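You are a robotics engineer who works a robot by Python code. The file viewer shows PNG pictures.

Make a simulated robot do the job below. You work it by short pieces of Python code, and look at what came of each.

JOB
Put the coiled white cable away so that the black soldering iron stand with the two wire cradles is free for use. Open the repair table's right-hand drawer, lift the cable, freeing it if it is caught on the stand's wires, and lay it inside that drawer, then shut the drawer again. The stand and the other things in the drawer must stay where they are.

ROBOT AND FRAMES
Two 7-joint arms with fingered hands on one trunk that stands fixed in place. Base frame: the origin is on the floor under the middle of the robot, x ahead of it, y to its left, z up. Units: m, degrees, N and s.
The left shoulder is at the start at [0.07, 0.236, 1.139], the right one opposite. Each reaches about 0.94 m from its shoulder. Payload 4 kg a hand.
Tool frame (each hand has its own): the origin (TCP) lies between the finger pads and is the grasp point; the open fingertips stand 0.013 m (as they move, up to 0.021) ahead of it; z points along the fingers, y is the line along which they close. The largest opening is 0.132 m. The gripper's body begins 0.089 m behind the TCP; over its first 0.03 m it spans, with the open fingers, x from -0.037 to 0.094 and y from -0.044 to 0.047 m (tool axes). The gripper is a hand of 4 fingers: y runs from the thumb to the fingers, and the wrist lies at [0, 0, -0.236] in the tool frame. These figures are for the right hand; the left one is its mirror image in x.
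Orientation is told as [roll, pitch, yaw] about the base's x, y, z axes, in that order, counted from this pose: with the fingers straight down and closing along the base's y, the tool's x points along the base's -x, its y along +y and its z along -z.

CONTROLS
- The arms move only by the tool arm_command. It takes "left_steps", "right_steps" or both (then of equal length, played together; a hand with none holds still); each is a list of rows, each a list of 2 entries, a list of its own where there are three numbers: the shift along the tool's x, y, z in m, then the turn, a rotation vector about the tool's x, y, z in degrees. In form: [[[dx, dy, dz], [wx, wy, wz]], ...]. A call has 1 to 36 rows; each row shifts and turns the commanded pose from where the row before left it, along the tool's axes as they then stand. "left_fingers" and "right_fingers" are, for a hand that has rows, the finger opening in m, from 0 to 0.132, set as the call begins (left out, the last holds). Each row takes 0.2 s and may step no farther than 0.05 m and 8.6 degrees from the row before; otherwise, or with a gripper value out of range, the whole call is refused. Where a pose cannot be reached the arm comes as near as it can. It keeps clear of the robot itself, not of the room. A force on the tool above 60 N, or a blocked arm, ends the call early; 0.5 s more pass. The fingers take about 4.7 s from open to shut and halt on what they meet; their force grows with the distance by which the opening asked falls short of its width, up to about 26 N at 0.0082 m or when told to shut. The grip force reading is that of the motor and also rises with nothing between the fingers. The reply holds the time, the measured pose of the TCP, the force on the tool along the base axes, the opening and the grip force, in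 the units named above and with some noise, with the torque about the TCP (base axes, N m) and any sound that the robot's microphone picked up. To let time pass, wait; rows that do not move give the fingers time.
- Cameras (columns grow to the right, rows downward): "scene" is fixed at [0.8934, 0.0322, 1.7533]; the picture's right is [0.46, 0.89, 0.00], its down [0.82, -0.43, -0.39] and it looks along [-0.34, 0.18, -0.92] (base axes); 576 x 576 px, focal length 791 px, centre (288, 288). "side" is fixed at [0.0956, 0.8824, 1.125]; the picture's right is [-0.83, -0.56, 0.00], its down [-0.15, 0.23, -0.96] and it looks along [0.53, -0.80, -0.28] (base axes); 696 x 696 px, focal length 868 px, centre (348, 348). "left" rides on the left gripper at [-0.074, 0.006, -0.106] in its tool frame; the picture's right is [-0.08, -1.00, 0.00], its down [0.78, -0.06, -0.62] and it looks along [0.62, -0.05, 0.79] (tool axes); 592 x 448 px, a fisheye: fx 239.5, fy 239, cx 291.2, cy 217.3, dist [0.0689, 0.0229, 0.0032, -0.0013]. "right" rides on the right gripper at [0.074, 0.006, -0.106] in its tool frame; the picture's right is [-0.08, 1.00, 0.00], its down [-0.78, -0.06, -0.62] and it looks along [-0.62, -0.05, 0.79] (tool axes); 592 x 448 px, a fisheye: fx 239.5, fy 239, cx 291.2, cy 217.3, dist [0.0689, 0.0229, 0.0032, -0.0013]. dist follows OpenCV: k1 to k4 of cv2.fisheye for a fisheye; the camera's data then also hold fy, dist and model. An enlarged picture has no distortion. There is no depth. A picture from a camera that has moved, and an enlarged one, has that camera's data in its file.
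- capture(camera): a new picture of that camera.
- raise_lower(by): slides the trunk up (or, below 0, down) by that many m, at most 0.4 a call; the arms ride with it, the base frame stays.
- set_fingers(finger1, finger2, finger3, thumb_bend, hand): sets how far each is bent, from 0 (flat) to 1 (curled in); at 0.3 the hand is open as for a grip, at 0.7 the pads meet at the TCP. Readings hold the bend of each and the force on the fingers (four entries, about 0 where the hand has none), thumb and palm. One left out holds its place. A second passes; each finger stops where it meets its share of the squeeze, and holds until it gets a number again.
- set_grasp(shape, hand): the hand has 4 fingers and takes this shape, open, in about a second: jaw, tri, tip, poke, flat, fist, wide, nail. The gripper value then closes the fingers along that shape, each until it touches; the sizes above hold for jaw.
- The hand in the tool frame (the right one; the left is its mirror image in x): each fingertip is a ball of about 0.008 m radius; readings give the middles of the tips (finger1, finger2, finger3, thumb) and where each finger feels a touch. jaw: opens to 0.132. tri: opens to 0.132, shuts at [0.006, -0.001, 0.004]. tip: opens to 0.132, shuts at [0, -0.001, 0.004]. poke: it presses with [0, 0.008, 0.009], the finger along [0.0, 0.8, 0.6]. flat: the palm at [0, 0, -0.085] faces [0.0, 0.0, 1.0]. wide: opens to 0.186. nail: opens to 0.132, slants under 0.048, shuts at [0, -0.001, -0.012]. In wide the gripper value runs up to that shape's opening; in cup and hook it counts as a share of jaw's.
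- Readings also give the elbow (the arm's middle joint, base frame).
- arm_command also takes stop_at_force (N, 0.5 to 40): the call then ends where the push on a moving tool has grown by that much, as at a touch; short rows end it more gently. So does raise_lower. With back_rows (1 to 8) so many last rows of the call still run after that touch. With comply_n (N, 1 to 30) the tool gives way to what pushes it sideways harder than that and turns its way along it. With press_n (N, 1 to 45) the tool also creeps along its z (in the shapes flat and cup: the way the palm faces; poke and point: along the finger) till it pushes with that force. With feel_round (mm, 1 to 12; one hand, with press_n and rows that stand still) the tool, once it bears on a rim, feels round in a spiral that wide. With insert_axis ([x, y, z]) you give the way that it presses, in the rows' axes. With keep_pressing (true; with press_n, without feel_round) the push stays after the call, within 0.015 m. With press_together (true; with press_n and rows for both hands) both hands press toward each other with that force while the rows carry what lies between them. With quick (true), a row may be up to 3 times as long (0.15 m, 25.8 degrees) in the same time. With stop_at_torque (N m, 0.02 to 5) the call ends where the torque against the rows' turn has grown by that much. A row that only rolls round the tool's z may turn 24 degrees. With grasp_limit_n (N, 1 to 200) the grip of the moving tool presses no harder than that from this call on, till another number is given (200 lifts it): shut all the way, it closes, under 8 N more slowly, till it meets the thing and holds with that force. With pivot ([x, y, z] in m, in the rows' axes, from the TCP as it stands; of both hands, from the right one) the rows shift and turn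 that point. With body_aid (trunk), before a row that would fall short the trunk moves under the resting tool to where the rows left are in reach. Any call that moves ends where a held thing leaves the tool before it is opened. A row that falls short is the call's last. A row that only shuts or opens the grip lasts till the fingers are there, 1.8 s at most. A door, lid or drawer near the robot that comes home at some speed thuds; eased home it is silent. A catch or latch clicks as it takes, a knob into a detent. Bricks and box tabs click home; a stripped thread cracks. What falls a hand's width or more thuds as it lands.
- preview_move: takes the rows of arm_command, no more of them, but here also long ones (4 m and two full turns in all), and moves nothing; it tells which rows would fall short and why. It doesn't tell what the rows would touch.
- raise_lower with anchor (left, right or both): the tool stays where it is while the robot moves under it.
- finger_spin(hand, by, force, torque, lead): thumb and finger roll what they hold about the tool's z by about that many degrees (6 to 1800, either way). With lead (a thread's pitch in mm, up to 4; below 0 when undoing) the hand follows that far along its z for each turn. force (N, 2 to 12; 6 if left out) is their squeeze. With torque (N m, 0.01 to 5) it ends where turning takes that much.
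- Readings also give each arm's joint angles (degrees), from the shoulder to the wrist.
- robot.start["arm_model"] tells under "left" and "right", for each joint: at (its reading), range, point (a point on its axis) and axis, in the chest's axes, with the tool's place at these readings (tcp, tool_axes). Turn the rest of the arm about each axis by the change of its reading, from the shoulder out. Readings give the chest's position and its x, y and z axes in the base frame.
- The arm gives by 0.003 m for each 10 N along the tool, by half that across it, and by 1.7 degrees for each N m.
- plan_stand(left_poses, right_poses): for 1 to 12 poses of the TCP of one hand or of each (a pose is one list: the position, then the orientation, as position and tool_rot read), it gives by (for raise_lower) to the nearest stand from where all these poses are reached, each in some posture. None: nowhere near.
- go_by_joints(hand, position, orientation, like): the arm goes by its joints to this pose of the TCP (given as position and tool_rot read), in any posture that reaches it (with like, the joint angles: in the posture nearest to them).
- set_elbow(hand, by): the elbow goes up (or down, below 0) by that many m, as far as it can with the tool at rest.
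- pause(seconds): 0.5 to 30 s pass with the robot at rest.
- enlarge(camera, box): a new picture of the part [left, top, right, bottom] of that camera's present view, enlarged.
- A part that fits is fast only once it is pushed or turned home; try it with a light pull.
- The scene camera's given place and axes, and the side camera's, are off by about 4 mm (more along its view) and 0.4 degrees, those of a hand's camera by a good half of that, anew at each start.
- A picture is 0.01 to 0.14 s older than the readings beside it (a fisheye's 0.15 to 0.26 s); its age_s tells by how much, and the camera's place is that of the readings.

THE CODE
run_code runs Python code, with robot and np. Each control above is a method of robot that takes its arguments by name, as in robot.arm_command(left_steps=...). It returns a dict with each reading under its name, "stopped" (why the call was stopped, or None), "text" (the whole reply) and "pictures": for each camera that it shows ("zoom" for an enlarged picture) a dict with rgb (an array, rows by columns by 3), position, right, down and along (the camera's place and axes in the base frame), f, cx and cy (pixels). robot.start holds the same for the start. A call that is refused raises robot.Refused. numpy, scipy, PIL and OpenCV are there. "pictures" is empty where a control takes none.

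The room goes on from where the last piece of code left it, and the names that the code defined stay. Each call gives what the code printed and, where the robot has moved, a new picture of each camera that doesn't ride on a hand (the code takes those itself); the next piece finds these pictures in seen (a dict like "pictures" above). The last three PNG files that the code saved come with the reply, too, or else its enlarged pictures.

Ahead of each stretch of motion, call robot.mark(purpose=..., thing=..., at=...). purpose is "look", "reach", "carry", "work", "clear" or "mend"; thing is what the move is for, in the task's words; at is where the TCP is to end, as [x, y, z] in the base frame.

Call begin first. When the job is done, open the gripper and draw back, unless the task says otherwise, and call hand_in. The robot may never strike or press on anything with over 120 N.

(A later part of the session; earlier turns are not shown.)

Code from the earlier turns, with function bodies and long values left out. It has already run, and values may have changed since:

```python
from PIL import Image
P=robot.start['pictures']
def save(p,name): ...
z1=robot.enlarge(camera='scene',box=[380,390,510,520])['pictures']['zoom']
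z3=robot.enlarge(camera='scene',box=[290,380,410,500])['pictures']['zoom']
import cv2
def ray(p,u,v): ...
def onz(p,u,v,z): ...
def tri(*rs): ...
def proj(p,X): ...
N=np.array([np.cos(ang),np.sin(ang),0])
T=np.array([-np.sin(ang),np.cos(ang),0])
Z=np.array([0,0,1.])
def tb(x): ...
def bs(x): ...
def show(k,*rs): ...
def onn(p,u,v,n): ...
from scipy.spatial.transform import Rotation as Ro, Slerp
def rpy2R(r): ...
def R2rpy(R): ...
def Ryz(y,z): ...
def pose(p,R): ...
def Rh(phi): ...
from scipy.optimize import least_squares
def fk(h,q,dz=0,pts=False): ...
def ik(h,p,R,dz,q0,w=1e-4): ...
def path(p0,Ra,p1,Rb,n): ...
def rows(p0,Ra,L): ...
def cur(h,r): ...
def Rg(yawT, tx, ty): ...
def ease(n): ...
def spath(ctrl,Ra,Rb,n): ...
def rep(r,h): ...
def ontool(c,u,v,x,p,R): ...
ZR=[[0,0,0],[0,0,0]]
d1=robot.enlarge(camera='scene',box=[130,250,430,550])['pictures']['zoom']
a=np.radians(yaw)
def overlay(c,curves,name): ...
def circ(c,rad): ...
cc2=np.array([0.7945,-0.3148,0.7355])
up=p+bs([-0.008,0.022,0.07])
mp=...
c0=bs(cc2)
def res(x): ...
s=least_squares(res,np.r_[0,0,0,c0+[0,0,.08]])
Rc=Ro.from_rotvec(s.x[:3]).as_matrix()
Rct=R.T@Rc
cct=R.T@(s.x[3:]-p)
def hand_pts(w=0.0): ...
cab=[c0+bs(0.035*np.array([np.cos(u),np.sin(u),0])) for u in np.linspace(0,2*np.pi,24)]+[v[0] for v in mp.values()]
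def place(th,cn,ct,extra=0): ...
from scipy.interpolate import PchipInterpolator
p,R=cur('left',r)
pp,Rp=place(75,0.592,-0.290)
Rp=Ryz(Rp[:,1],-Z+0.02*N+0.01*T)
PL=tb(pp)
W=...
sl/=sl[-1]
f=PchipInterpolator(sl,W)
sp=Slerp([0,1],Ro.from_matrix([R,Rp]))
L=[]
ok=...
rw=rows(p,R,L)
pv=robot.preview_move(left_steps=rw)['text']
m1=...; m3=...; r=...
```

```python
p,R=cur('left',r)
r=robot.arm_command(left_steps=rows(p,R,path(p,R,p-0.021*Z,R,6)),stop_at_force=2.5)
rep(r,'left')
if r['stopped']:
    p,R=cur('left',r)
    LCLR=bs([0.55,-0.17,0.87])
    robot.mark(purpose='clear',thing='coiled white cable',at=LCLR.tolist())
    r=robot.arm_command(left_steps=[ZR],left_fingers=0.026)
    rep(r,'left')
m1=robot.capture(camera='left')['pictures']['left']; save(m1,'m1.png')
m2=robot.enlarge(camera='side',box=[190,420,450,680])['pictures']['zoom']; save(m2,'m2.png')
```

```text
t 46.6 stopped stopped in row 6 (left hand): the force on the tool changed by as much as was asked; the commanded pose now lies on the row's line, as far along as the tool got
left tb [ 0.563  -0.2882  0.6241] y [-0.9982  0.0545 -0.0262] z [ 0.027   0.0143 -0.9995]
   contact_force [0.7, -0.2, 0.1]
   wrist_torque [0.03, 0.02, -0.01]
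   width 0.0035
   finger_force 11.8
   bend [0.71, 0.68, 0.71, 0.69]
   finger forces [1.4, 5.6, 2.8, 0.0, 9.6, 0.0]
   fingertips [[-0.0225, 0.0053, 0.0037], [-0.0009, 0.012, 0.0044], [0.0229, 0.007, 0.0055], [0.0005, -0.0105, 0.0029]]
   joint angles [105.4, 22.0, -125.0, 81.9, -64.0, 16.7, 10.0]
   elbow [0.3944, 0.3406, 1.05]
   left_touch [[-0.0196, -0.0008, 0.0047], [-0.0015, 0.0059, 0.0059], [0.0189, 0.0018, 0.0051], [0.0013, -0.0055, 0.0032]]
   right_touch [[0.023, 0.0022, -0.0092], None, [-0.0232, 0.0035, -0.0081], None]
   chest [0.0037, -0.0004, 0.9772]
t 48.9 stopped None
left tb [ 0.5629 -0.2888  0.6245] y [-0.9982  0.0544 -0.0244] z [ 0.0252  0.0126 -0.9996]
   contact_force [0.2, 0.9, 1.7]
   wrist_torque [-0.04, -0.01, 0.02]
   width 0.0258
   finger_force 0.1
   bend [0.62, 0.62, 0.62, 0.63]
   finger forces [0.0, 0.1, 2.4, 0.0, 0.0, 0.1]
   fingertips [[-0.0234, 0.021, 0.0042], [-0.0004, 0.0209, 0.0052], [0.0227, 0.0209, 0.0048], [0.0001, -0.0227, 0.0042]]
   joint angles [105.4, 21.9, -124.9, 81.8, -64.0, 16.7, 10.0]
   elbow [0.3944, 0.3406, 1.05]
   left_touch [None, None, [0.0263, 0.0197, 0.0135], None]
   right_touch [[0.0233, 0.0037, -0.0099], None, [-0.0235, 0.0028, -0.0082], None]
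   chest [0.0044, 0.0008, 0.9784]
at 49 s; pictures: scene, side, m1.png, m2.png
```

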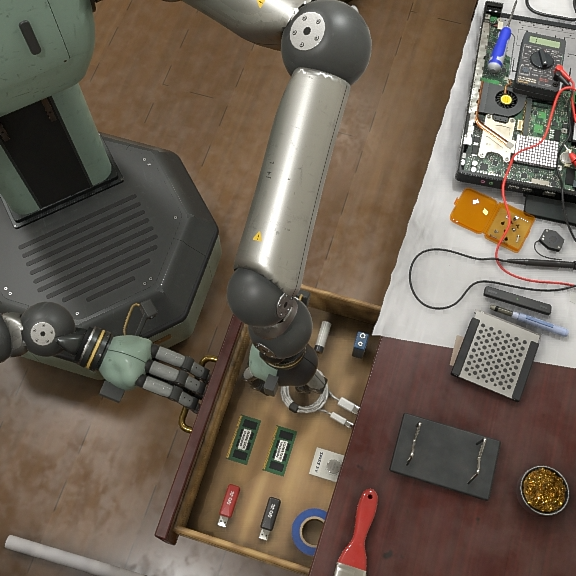

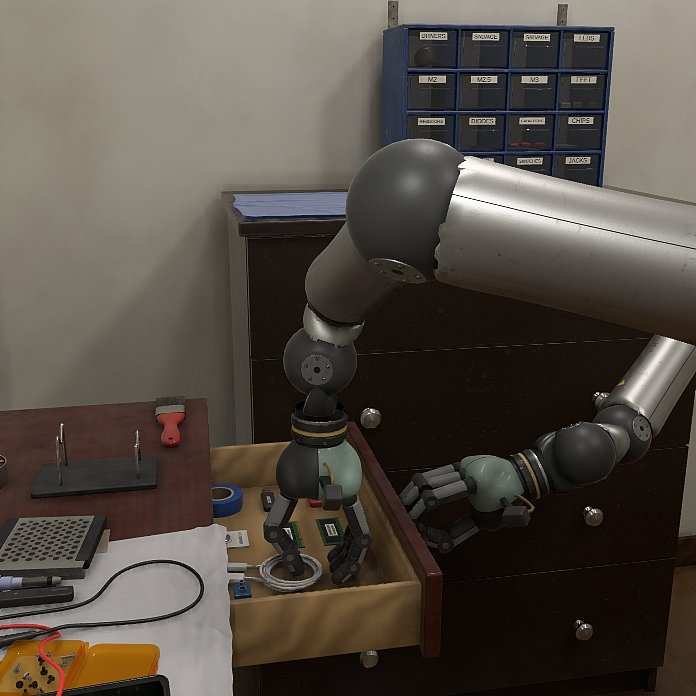

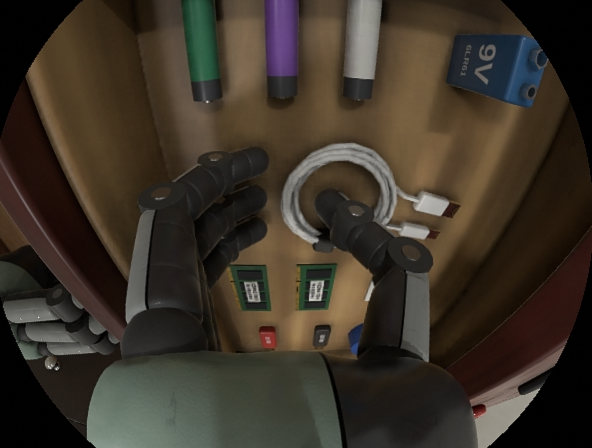

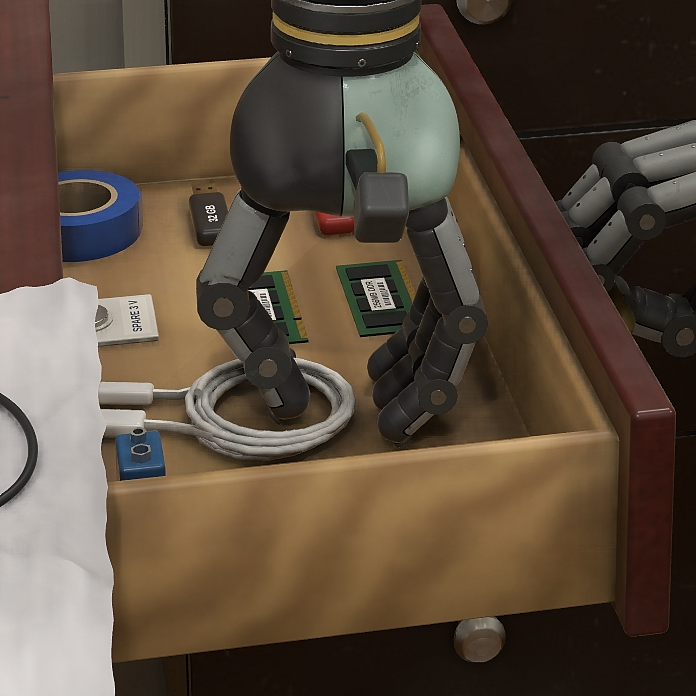

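```python
p,R=cur('left',r)
LCLR=bs([0.55,-0.15,0.86])
robot.mark(purpose='clear',thing='coiled white cable',at=LCLR.tolist())
rw=rows(p,R,spath([p,p+0.13*Z,p+0.21*Z,LCLR],R,R,13))
pv=robot.preview_move(left_steps=rw)['text']; print(pv)
if 'every row' in pv:
    r=robot.arm_command(left_steps=rw,left_fingers=0.10)
    rep(r,'left'); rep(r,'right')
m2=robot.enlarge(camera='side',box=[190,420,450,680])['pictures']['zoom']; save(m2,'m2.png')
m3=robot.enlarge(camera='scene',box=[130,250,430,550])['pictures']['zoom']; save(m3,'m3.png')
c1=robot.capture(camera='right')['pictures']['right']; save(c1,'c1.png')
```

```text
every row is in reach
left fingertips at the last pose, as now bent (base frame): [[0.47, 0.276, 0.854], [0.485, 0.258, 0.854], [0.5, 0.241, 0.854], [0.518, 0.286, 0.856]]
t 51.8 stopped None
left tb [ 0.5503 -0.1497  0.8591] y [-0.9981  0.0561 -0.0244] z [ 0.0251  0.0108 -0.9996]
   contact_force [-0.9, -0.3, -0.1]
   wrist_torque [0.05, 0.0, -0.01]
   width 0.0979
   finger_force 0.0
   bend [0.4, 0.4, 0.4, 0.41]
   finger forces [0.0, 0.0, 0.0, 0.0, 0.0, 0.1]
   fingertips [[-0.0231, 0.057, 0.0054], [0.0005, 0.057, 0.0051], [0.0225, 0.0585, 0.0043], [0.0004, -0.0591, 0.0039]]
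   joint angles [144.5, 38.3, -132.4, 107.3, -75.9, 35.7, 8.1]
   elbow [0.2546, 0.4354, 1.198]
   right_touch [[0.0233, 0.0034, -0.0099], None, [-0.023, 0.003, -0.0078], None]
   chest [0.004, 0.0011, 0.978]
t 51.8 stopped None
right tb [ 0.4511 -0.3468  0.631 ] y [0.3322 0.0011 0.9432] z [ 0.9432 -0.0022 -0.3322]
   contact_force [0.6, -0.2, 0.1]
   wrist_torque [0.04, -0.06, 0.04]
   width 0.0
   finger_force 25.6
   bend [0.75, 0.71, 0.74, 0.72]
   finger forces [3.4, 0.0, 4.8, 0.0, 0.1, 0.1]
   fingertips [[0.0235, -0.0035, 0.0013], [-0.0003, 0.0071, 0.0055], [-0.0234, -0.0004, 0.0014], [0.0006, -0.0045, 0.0008]]
   joint angles [65.7, 35.8, -111.7, 110.9, 24.1, -33.1, 64.9]
   elbow [0.3387, -0.416, 0.8427]
   right_touch [[0.0233, 0.0034, -0.0099], None, [-0.023, 0.003, -0.0078], None]
   chest [0.004, 0.0011, 0.978]
at 52 s; pictures: scene, side, m2.png, m3.png, c1.png
```

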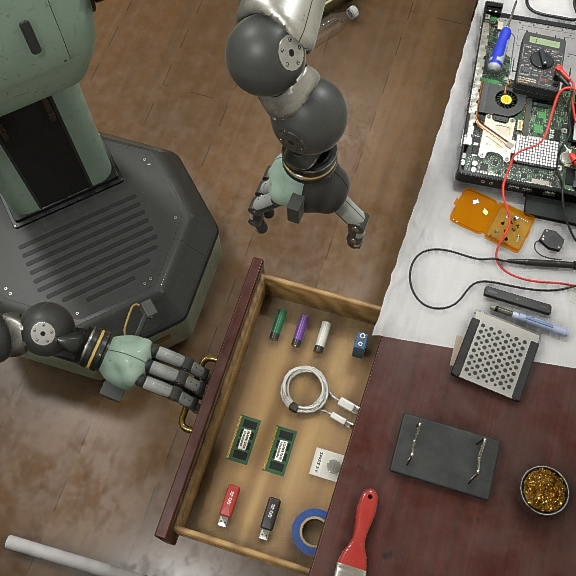

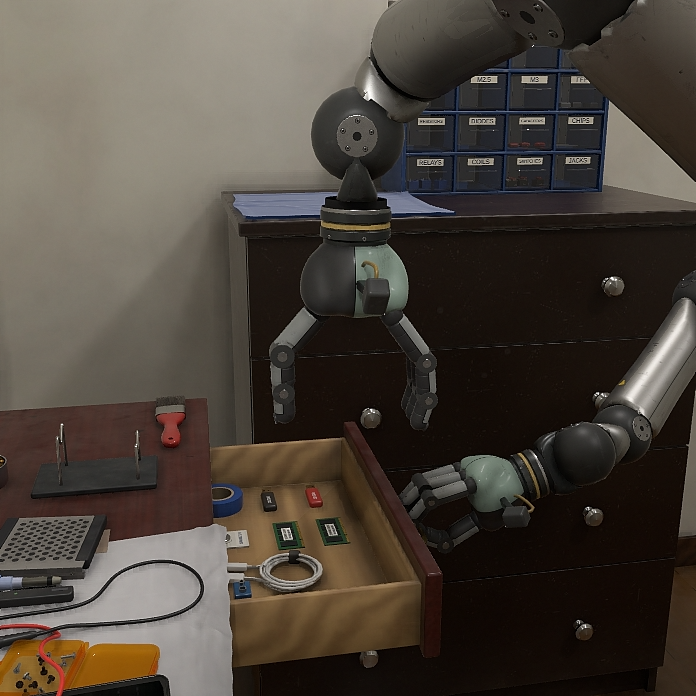

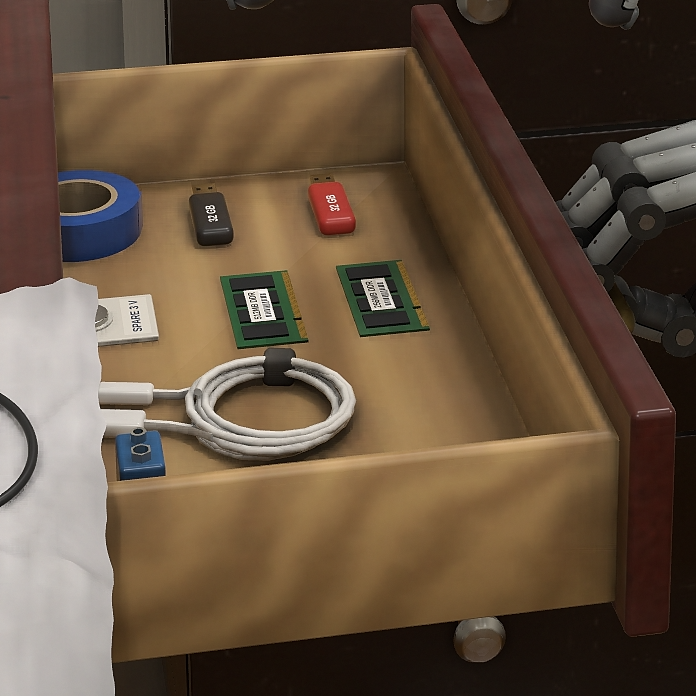

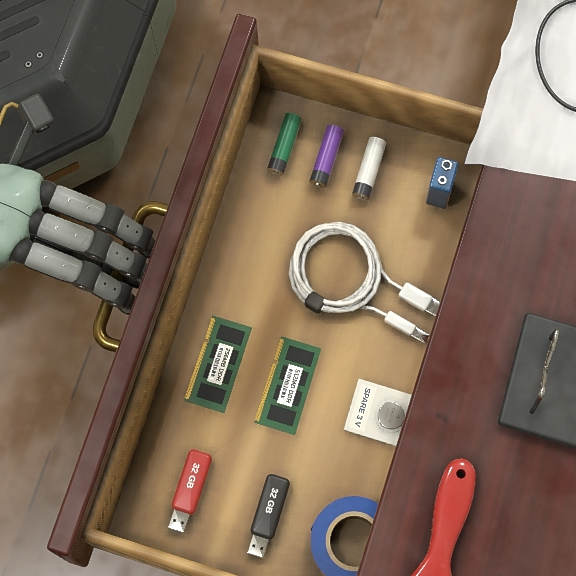

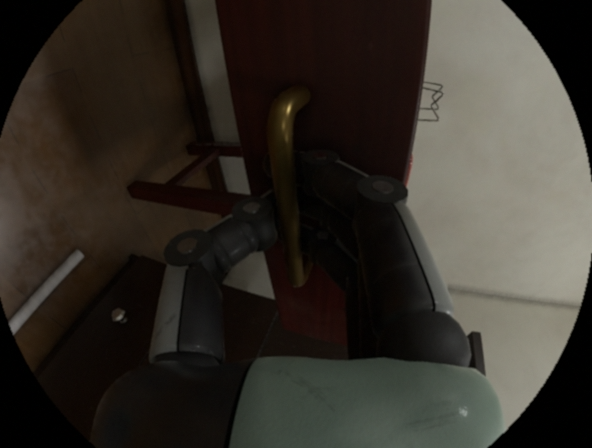

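```python
p,R=cur('right',r)
mid=bs([0.668,-0.343,0.6315]); end=bs([0.692,-0.3426,0.6315])
robot.mark(purpose='work',thing='right-hand drawer',at=bs([0.682,-0.3428,0.6315]).tolist())
L=path(p,R,mid,R,12)+path(mid,R,end,R,10)
r=robot.arm_command(right_steps=rows(p,R,L),stop_at_force=15)
rep(r,'right'); print(r['text'][:200]); print(r['text'][-300:])
c1=robot.capture(camera='right')['pictures']['right']; save(c1,'c1.png')
z3b=robot.enlarge(camera='scene',box=[290,380,410,500])['pictures']['zoom']
Image.fromarray(np.hstack([z3['rgb'],z3b['rgb']]).astype(np.uint8)).save('cmp.png')
```

```text
t 62.9 stopped stopped in row 21 (right hand): the force on the tool changed by as much as was asked; the commanded pose now lies on the row's line, as far along as the tool got
right tb [ 0.682  -0.3415  0.6305] y [0.3322 0.0017 0.9432] z [ 0.9432  0.0049 -0.3322]
   contact_force [-4.2, -2.7, -0.4]
   wrist_torque [0.05, -0.04, 0.04]
   width 0.0
   finger_force 25.9
   bend [0.76, 0.71, 0.75, 0.72]
   finger forces [3.4, 0.1, 3.2, 0.0, 0.0, 0.0]
   fingertips [[0.0224, -0.004, 0.001], [0.0004, 0.0061, 0.0043], [-0.023, -0.002, 0.0018], [0.0006, -0.0045, 0.0008]]
   joint angles [66.8, 2.2, -99.9, 61.0, 5.1, -18.0, 79.7]
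   elbow [0.3876, -0.2172, 0.8396]
   right_touch [[0.0225, 0.0025, -0.0106], None, [-0.0231, 0.0026, -0.0089], None]
   heard thud
   chest [0.0031, 0.0001, 0.9783]
time_s: 62.9
left_position: [0.5015, 0.2723, 0.8579]
left_tool_rot: [-1.4, -0.8, 130.4]
left_contact_force: [-0.3, 0.1, -0.1]
left_wrist_torque: [0.03, 0.0, 0.02]
left_width: 0.0979
left_finger_force:
]
chest position: [0.0031, 0.0001, 0.9783]
chest axes: [[1.0, 0.0001, -0.0036], [-0.0001, 1.0, -0.001], [0.0036, 0.001, 1.0]]
heard: thud
stopped in row 21 (right hand): the force on the tool changed by as much as was asked; the commanded pose now lies on the row's line, as far along as the tool got
at 63 s; pictures: scene, side, c1.png, cmp.png
```

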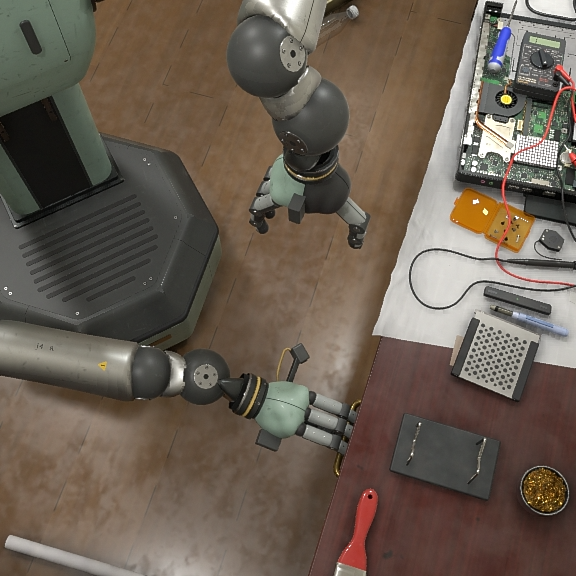

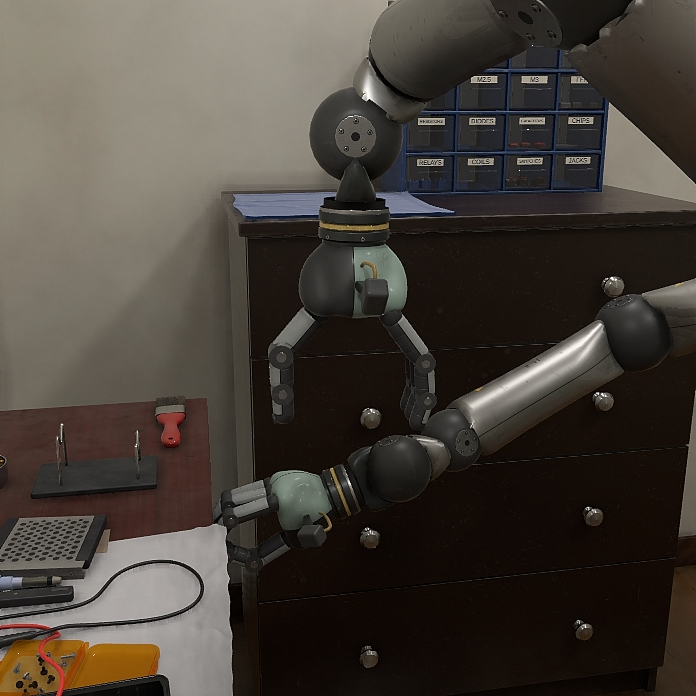

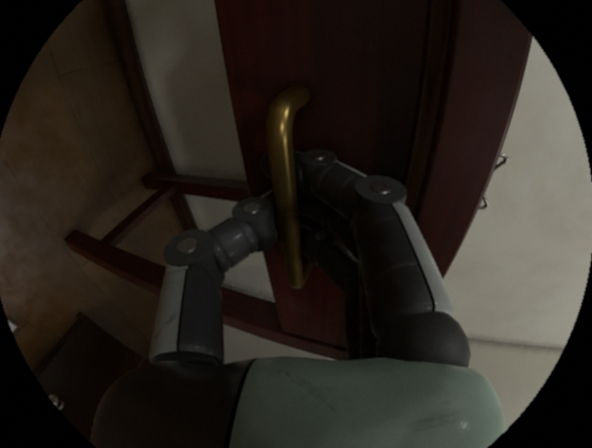

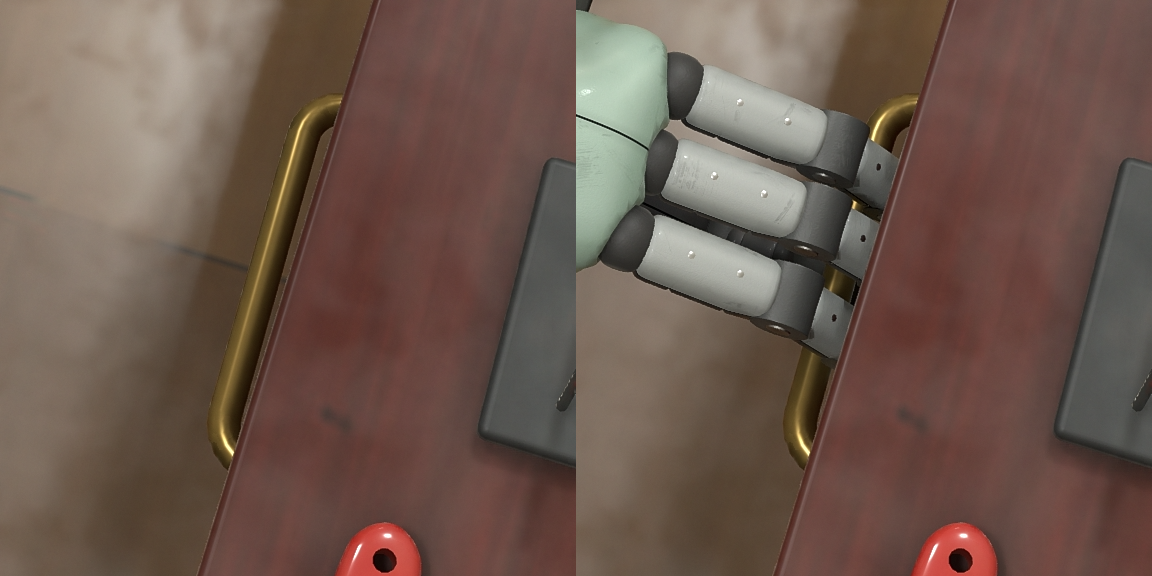

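```python
s1=robot.capture(camera='scene')['pictures']['scene']; s2=robot.capture(camera='side')['pictures']['side']
def df(a_,b_):
    A=cv2.GaussianBlur(np.array(a_['rgb']).astype(np.float32),(0,0),1);B=cv2.GaussianBlur(np.array(b_['rgb']).astype(np.float32),(0,0),1)
    return cv2.resize(np.clip(np.abs(A-B)*4,0,255).astype(np.uint8),(640,640))
Image.fromarray(np.hstack([df(P['scene'],s1),df(P['side'],s2)])).save('diff.png')
u=robot.capture(camera='right')['pictures']['right']
Image.fromarray((255*(np.array(u['rgb'])/255.)**0.55).astype(np.uint8)).resize((1036,784)).save('under.png')
cl=robot.capture(camera='left')['pictures']['left']; Image.fromarray(np.array(cl['rgb']).astype(np.uint8)).resize((1036,784)).save('cl.png')
```

```text
at 63 s; pictures: diff.png, under.png, cl.png
```

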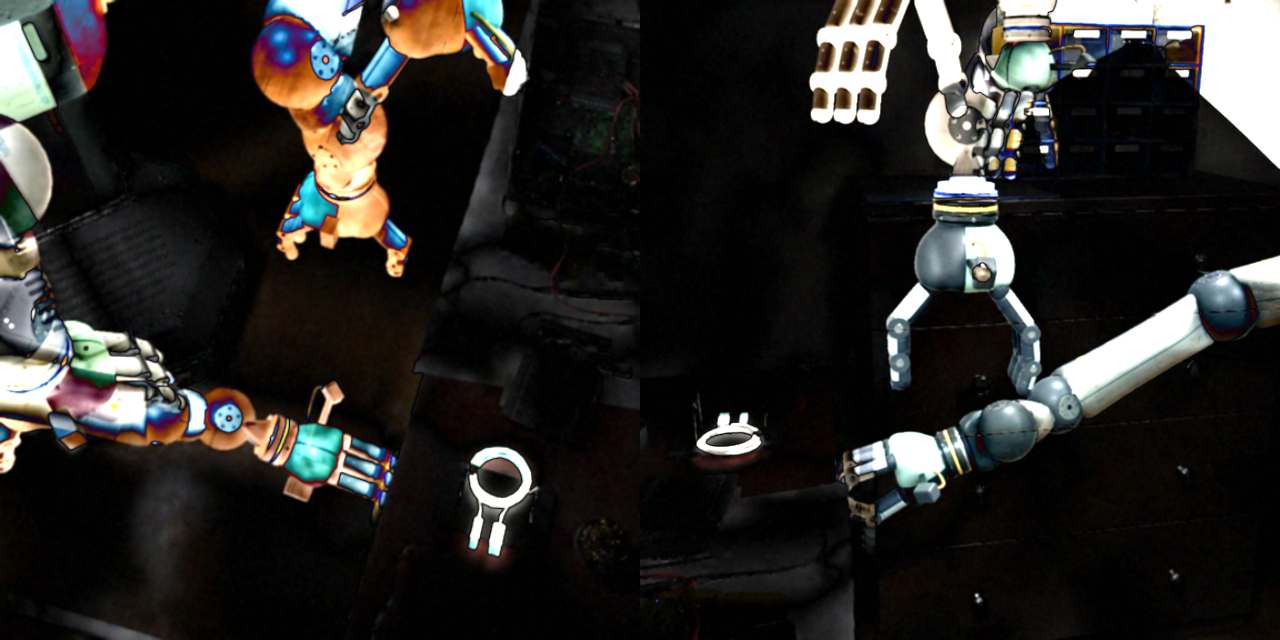

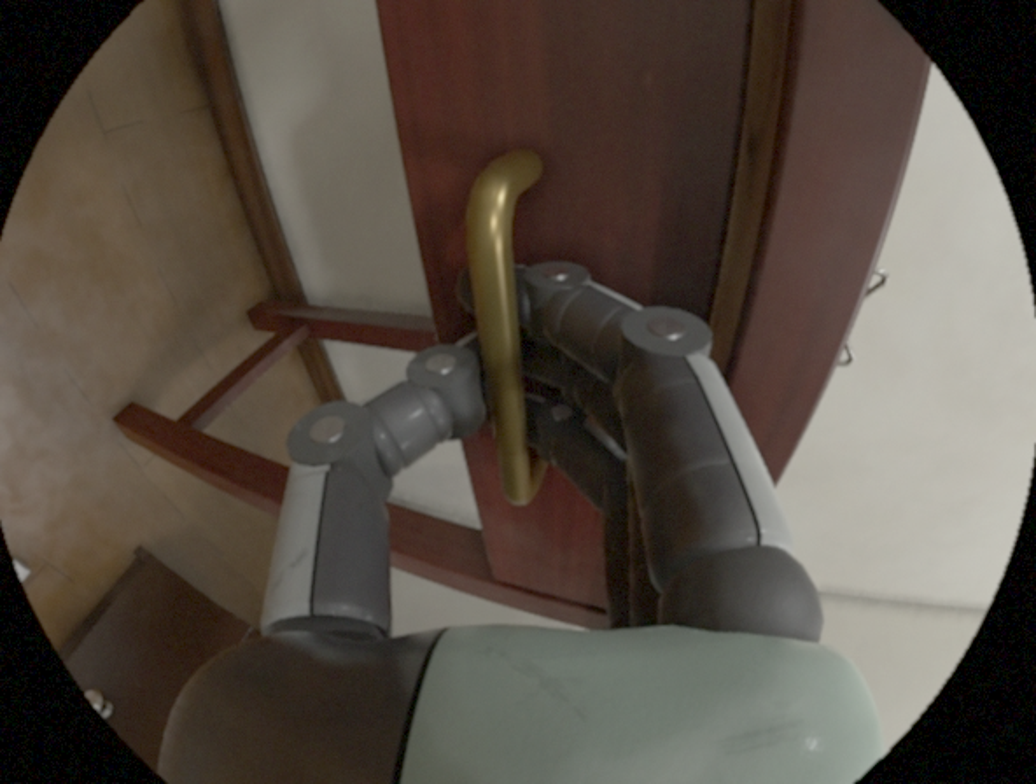

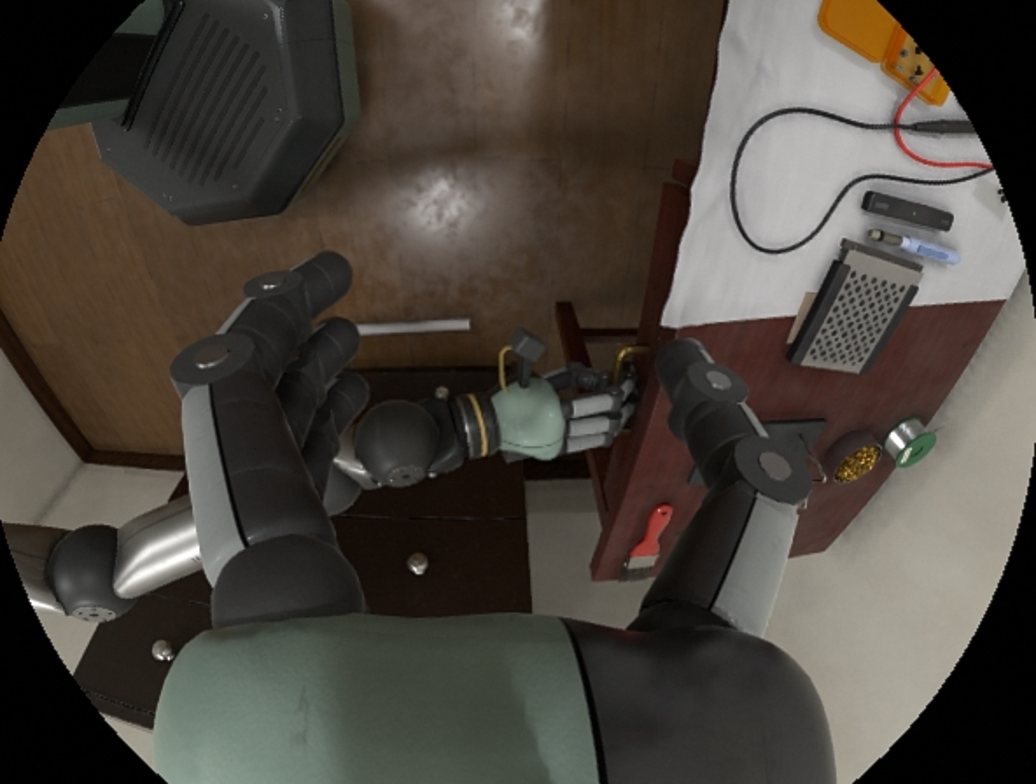

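```python
p,R=cur('right',r)
RCLR=bs([0.53,-0.37,0.70])
robot.mark(purpose='clear',thing="right-hand drawer's handle",at=RCLR.tolist())
L=[(p-d*R[:,2],R) for d in (0,0.0005,0.001,0.002,0.004,0.006,0.008,0.010)]
r=robot.arm_command(right_steps=rows(p,R,L),right_fingers=0.03)
rep(r,'right')
ft=np.array(r['right_fingertips'])
if ft[:3,1].min()>0.017 and ft[3,1]<-0.018:
    p,R=cur('right',r)
    r=robot.arm_command(right_steps=rows(p,R,spath([p,p-0.08*R[:,2],RCLR],R,R,10)),right_fingers=0.085)
    rep(r,'right')
z3b=robot.enlarge(camera='scene',box=[290,380,410,500])['pictures']['zoom']
Image.fromarray(np.hstack([z3['rgb'],z3b['rgb']]).astype(np.uint8)).save('cmp.png')
z1b=robot.enlarge(camera='scene',box=[380,390,510,520])['pictures']['zoom']
Image.fromarray(np.hstack([z1['rgb'],z1b['rgb']]).astype(np.uint8)).save('cmp2.png')
c1=robot.capture(camera='right')['pictures']['right']; save(c1,'c1.png')
```

```text
t 66.8 stopped None
right tb [ 0.6728 -0.3435  0.6325] y [0.3305 0.0049 0.9438] z [ 0.9438 -0.0017 -0.3305]
   contact_force [-4.1, -4.4, -2.2]
   wrist_torque [0.02, -0.09, 0.08]
   width 0.0314
   finger_force 0.1
   bend [0.59, 0.58, 0.6, 0.61]
   finger forces [2.0, 3.6, 0.0, 0.0, 0.0, 0.0]
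   fingertips [[0.0232, 0.0264, 0.0052], [0.0001, 0.0274, 0.0061], [-0.0229, 0.0241, 0.006], [-0.0001, -0.0253, 0.0029]]
   joint angles [66.8, 4.3, -99.7, 64.5, 5.2, -19.6, 79.1]
   elbow [0.3893, -0.2328, 0.8349]
   right_touch [[0.0272, 0.0259, 0.0152], [0.0053, 0.027, 0.0158], None, None]
   chest [0.0031, -0.0, 0.9783]
t 69.3 stopped None
right tb [ 0.5307 -0.369   0.7029] y [ 0.3322 -0.0017  0.9432] z [ 0.9432 -0.0049 -0.3322]
   contact_force [-0.2, -0.6, 0.0]
   wrist_torque [0.0, 0.01, -0.01]
   width 0.0864
   finger_force 0.0
   bend [0.45, 0.44, 0.45, 0.44]
   finger forces [0.0, 0.0, 0.0, 0.1, 0.0, 0.0]
   fingertips [[0.0236, 0.0501, 0.0044], [-0.0006, 0.0508, 0.0045], [-0.0234, 0.0505, 0.0051], [-0.0002, -0.0523, 0.0033]]
   joint angles [72.1, 30.4, -99.9, 103.8, 4.1, -32.6, 78.5]
   elbow [0.3685, -0.3855, 0.8748]
   chest [0.0041, -0.0009, 0.9776]
at 69 s; pictures: scene, side, cmp.png, cmp2.png, c1.png
```

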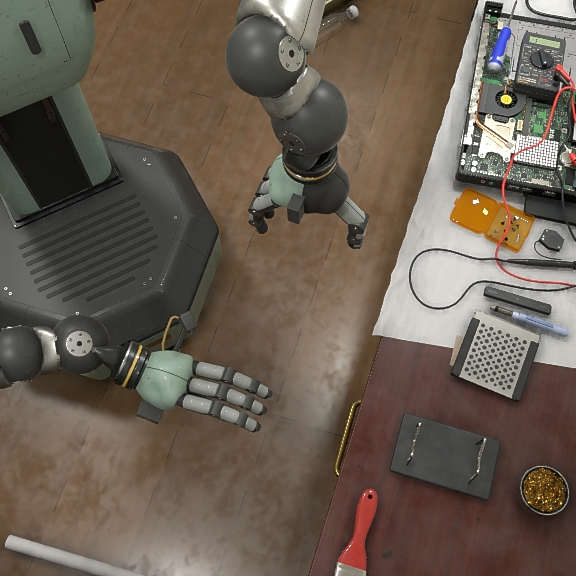

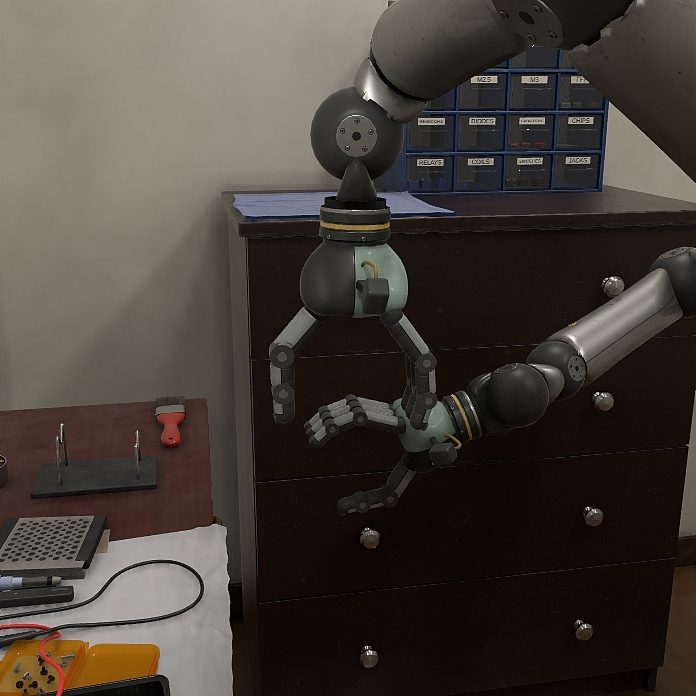

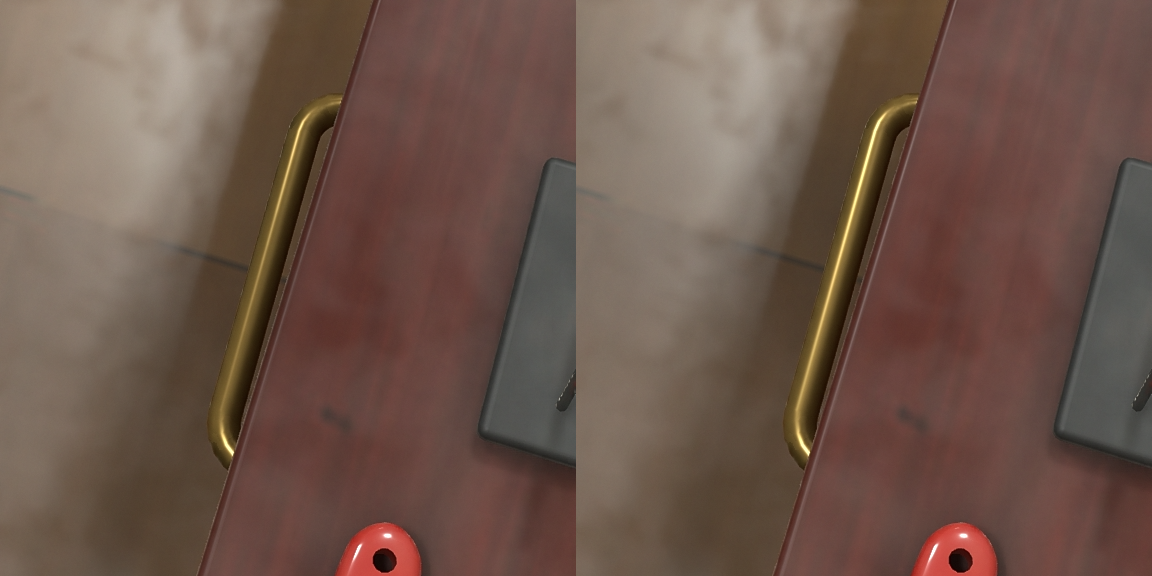

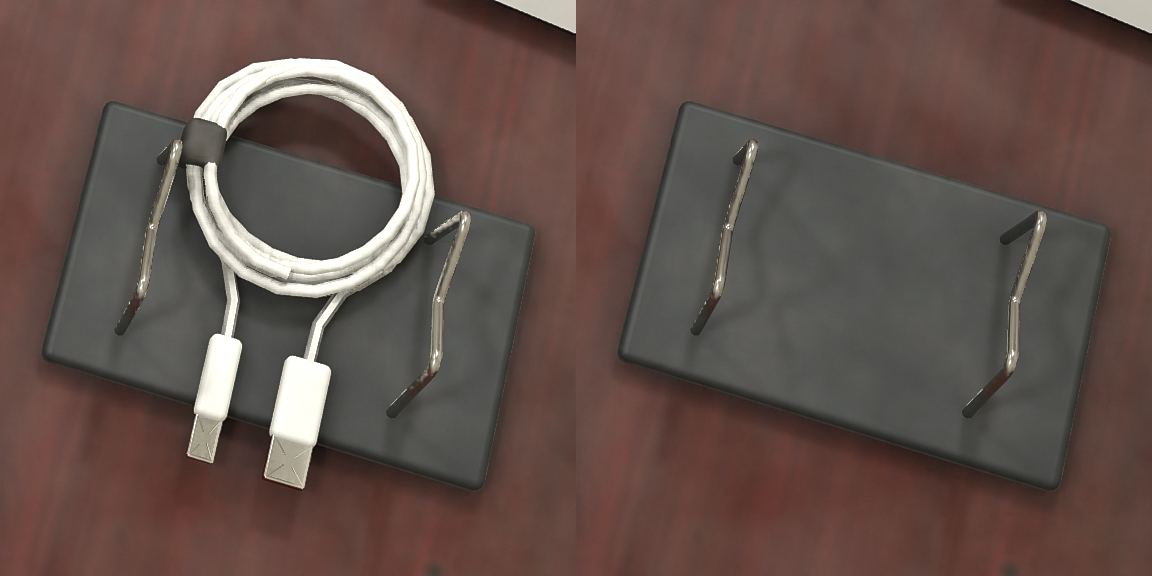

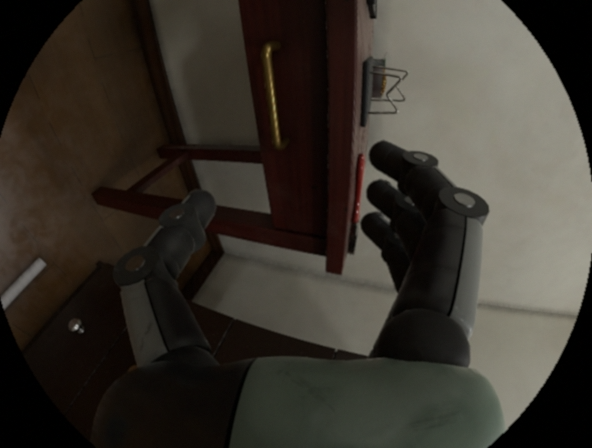

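Request:
hand_in()

```text
Handed in.
```

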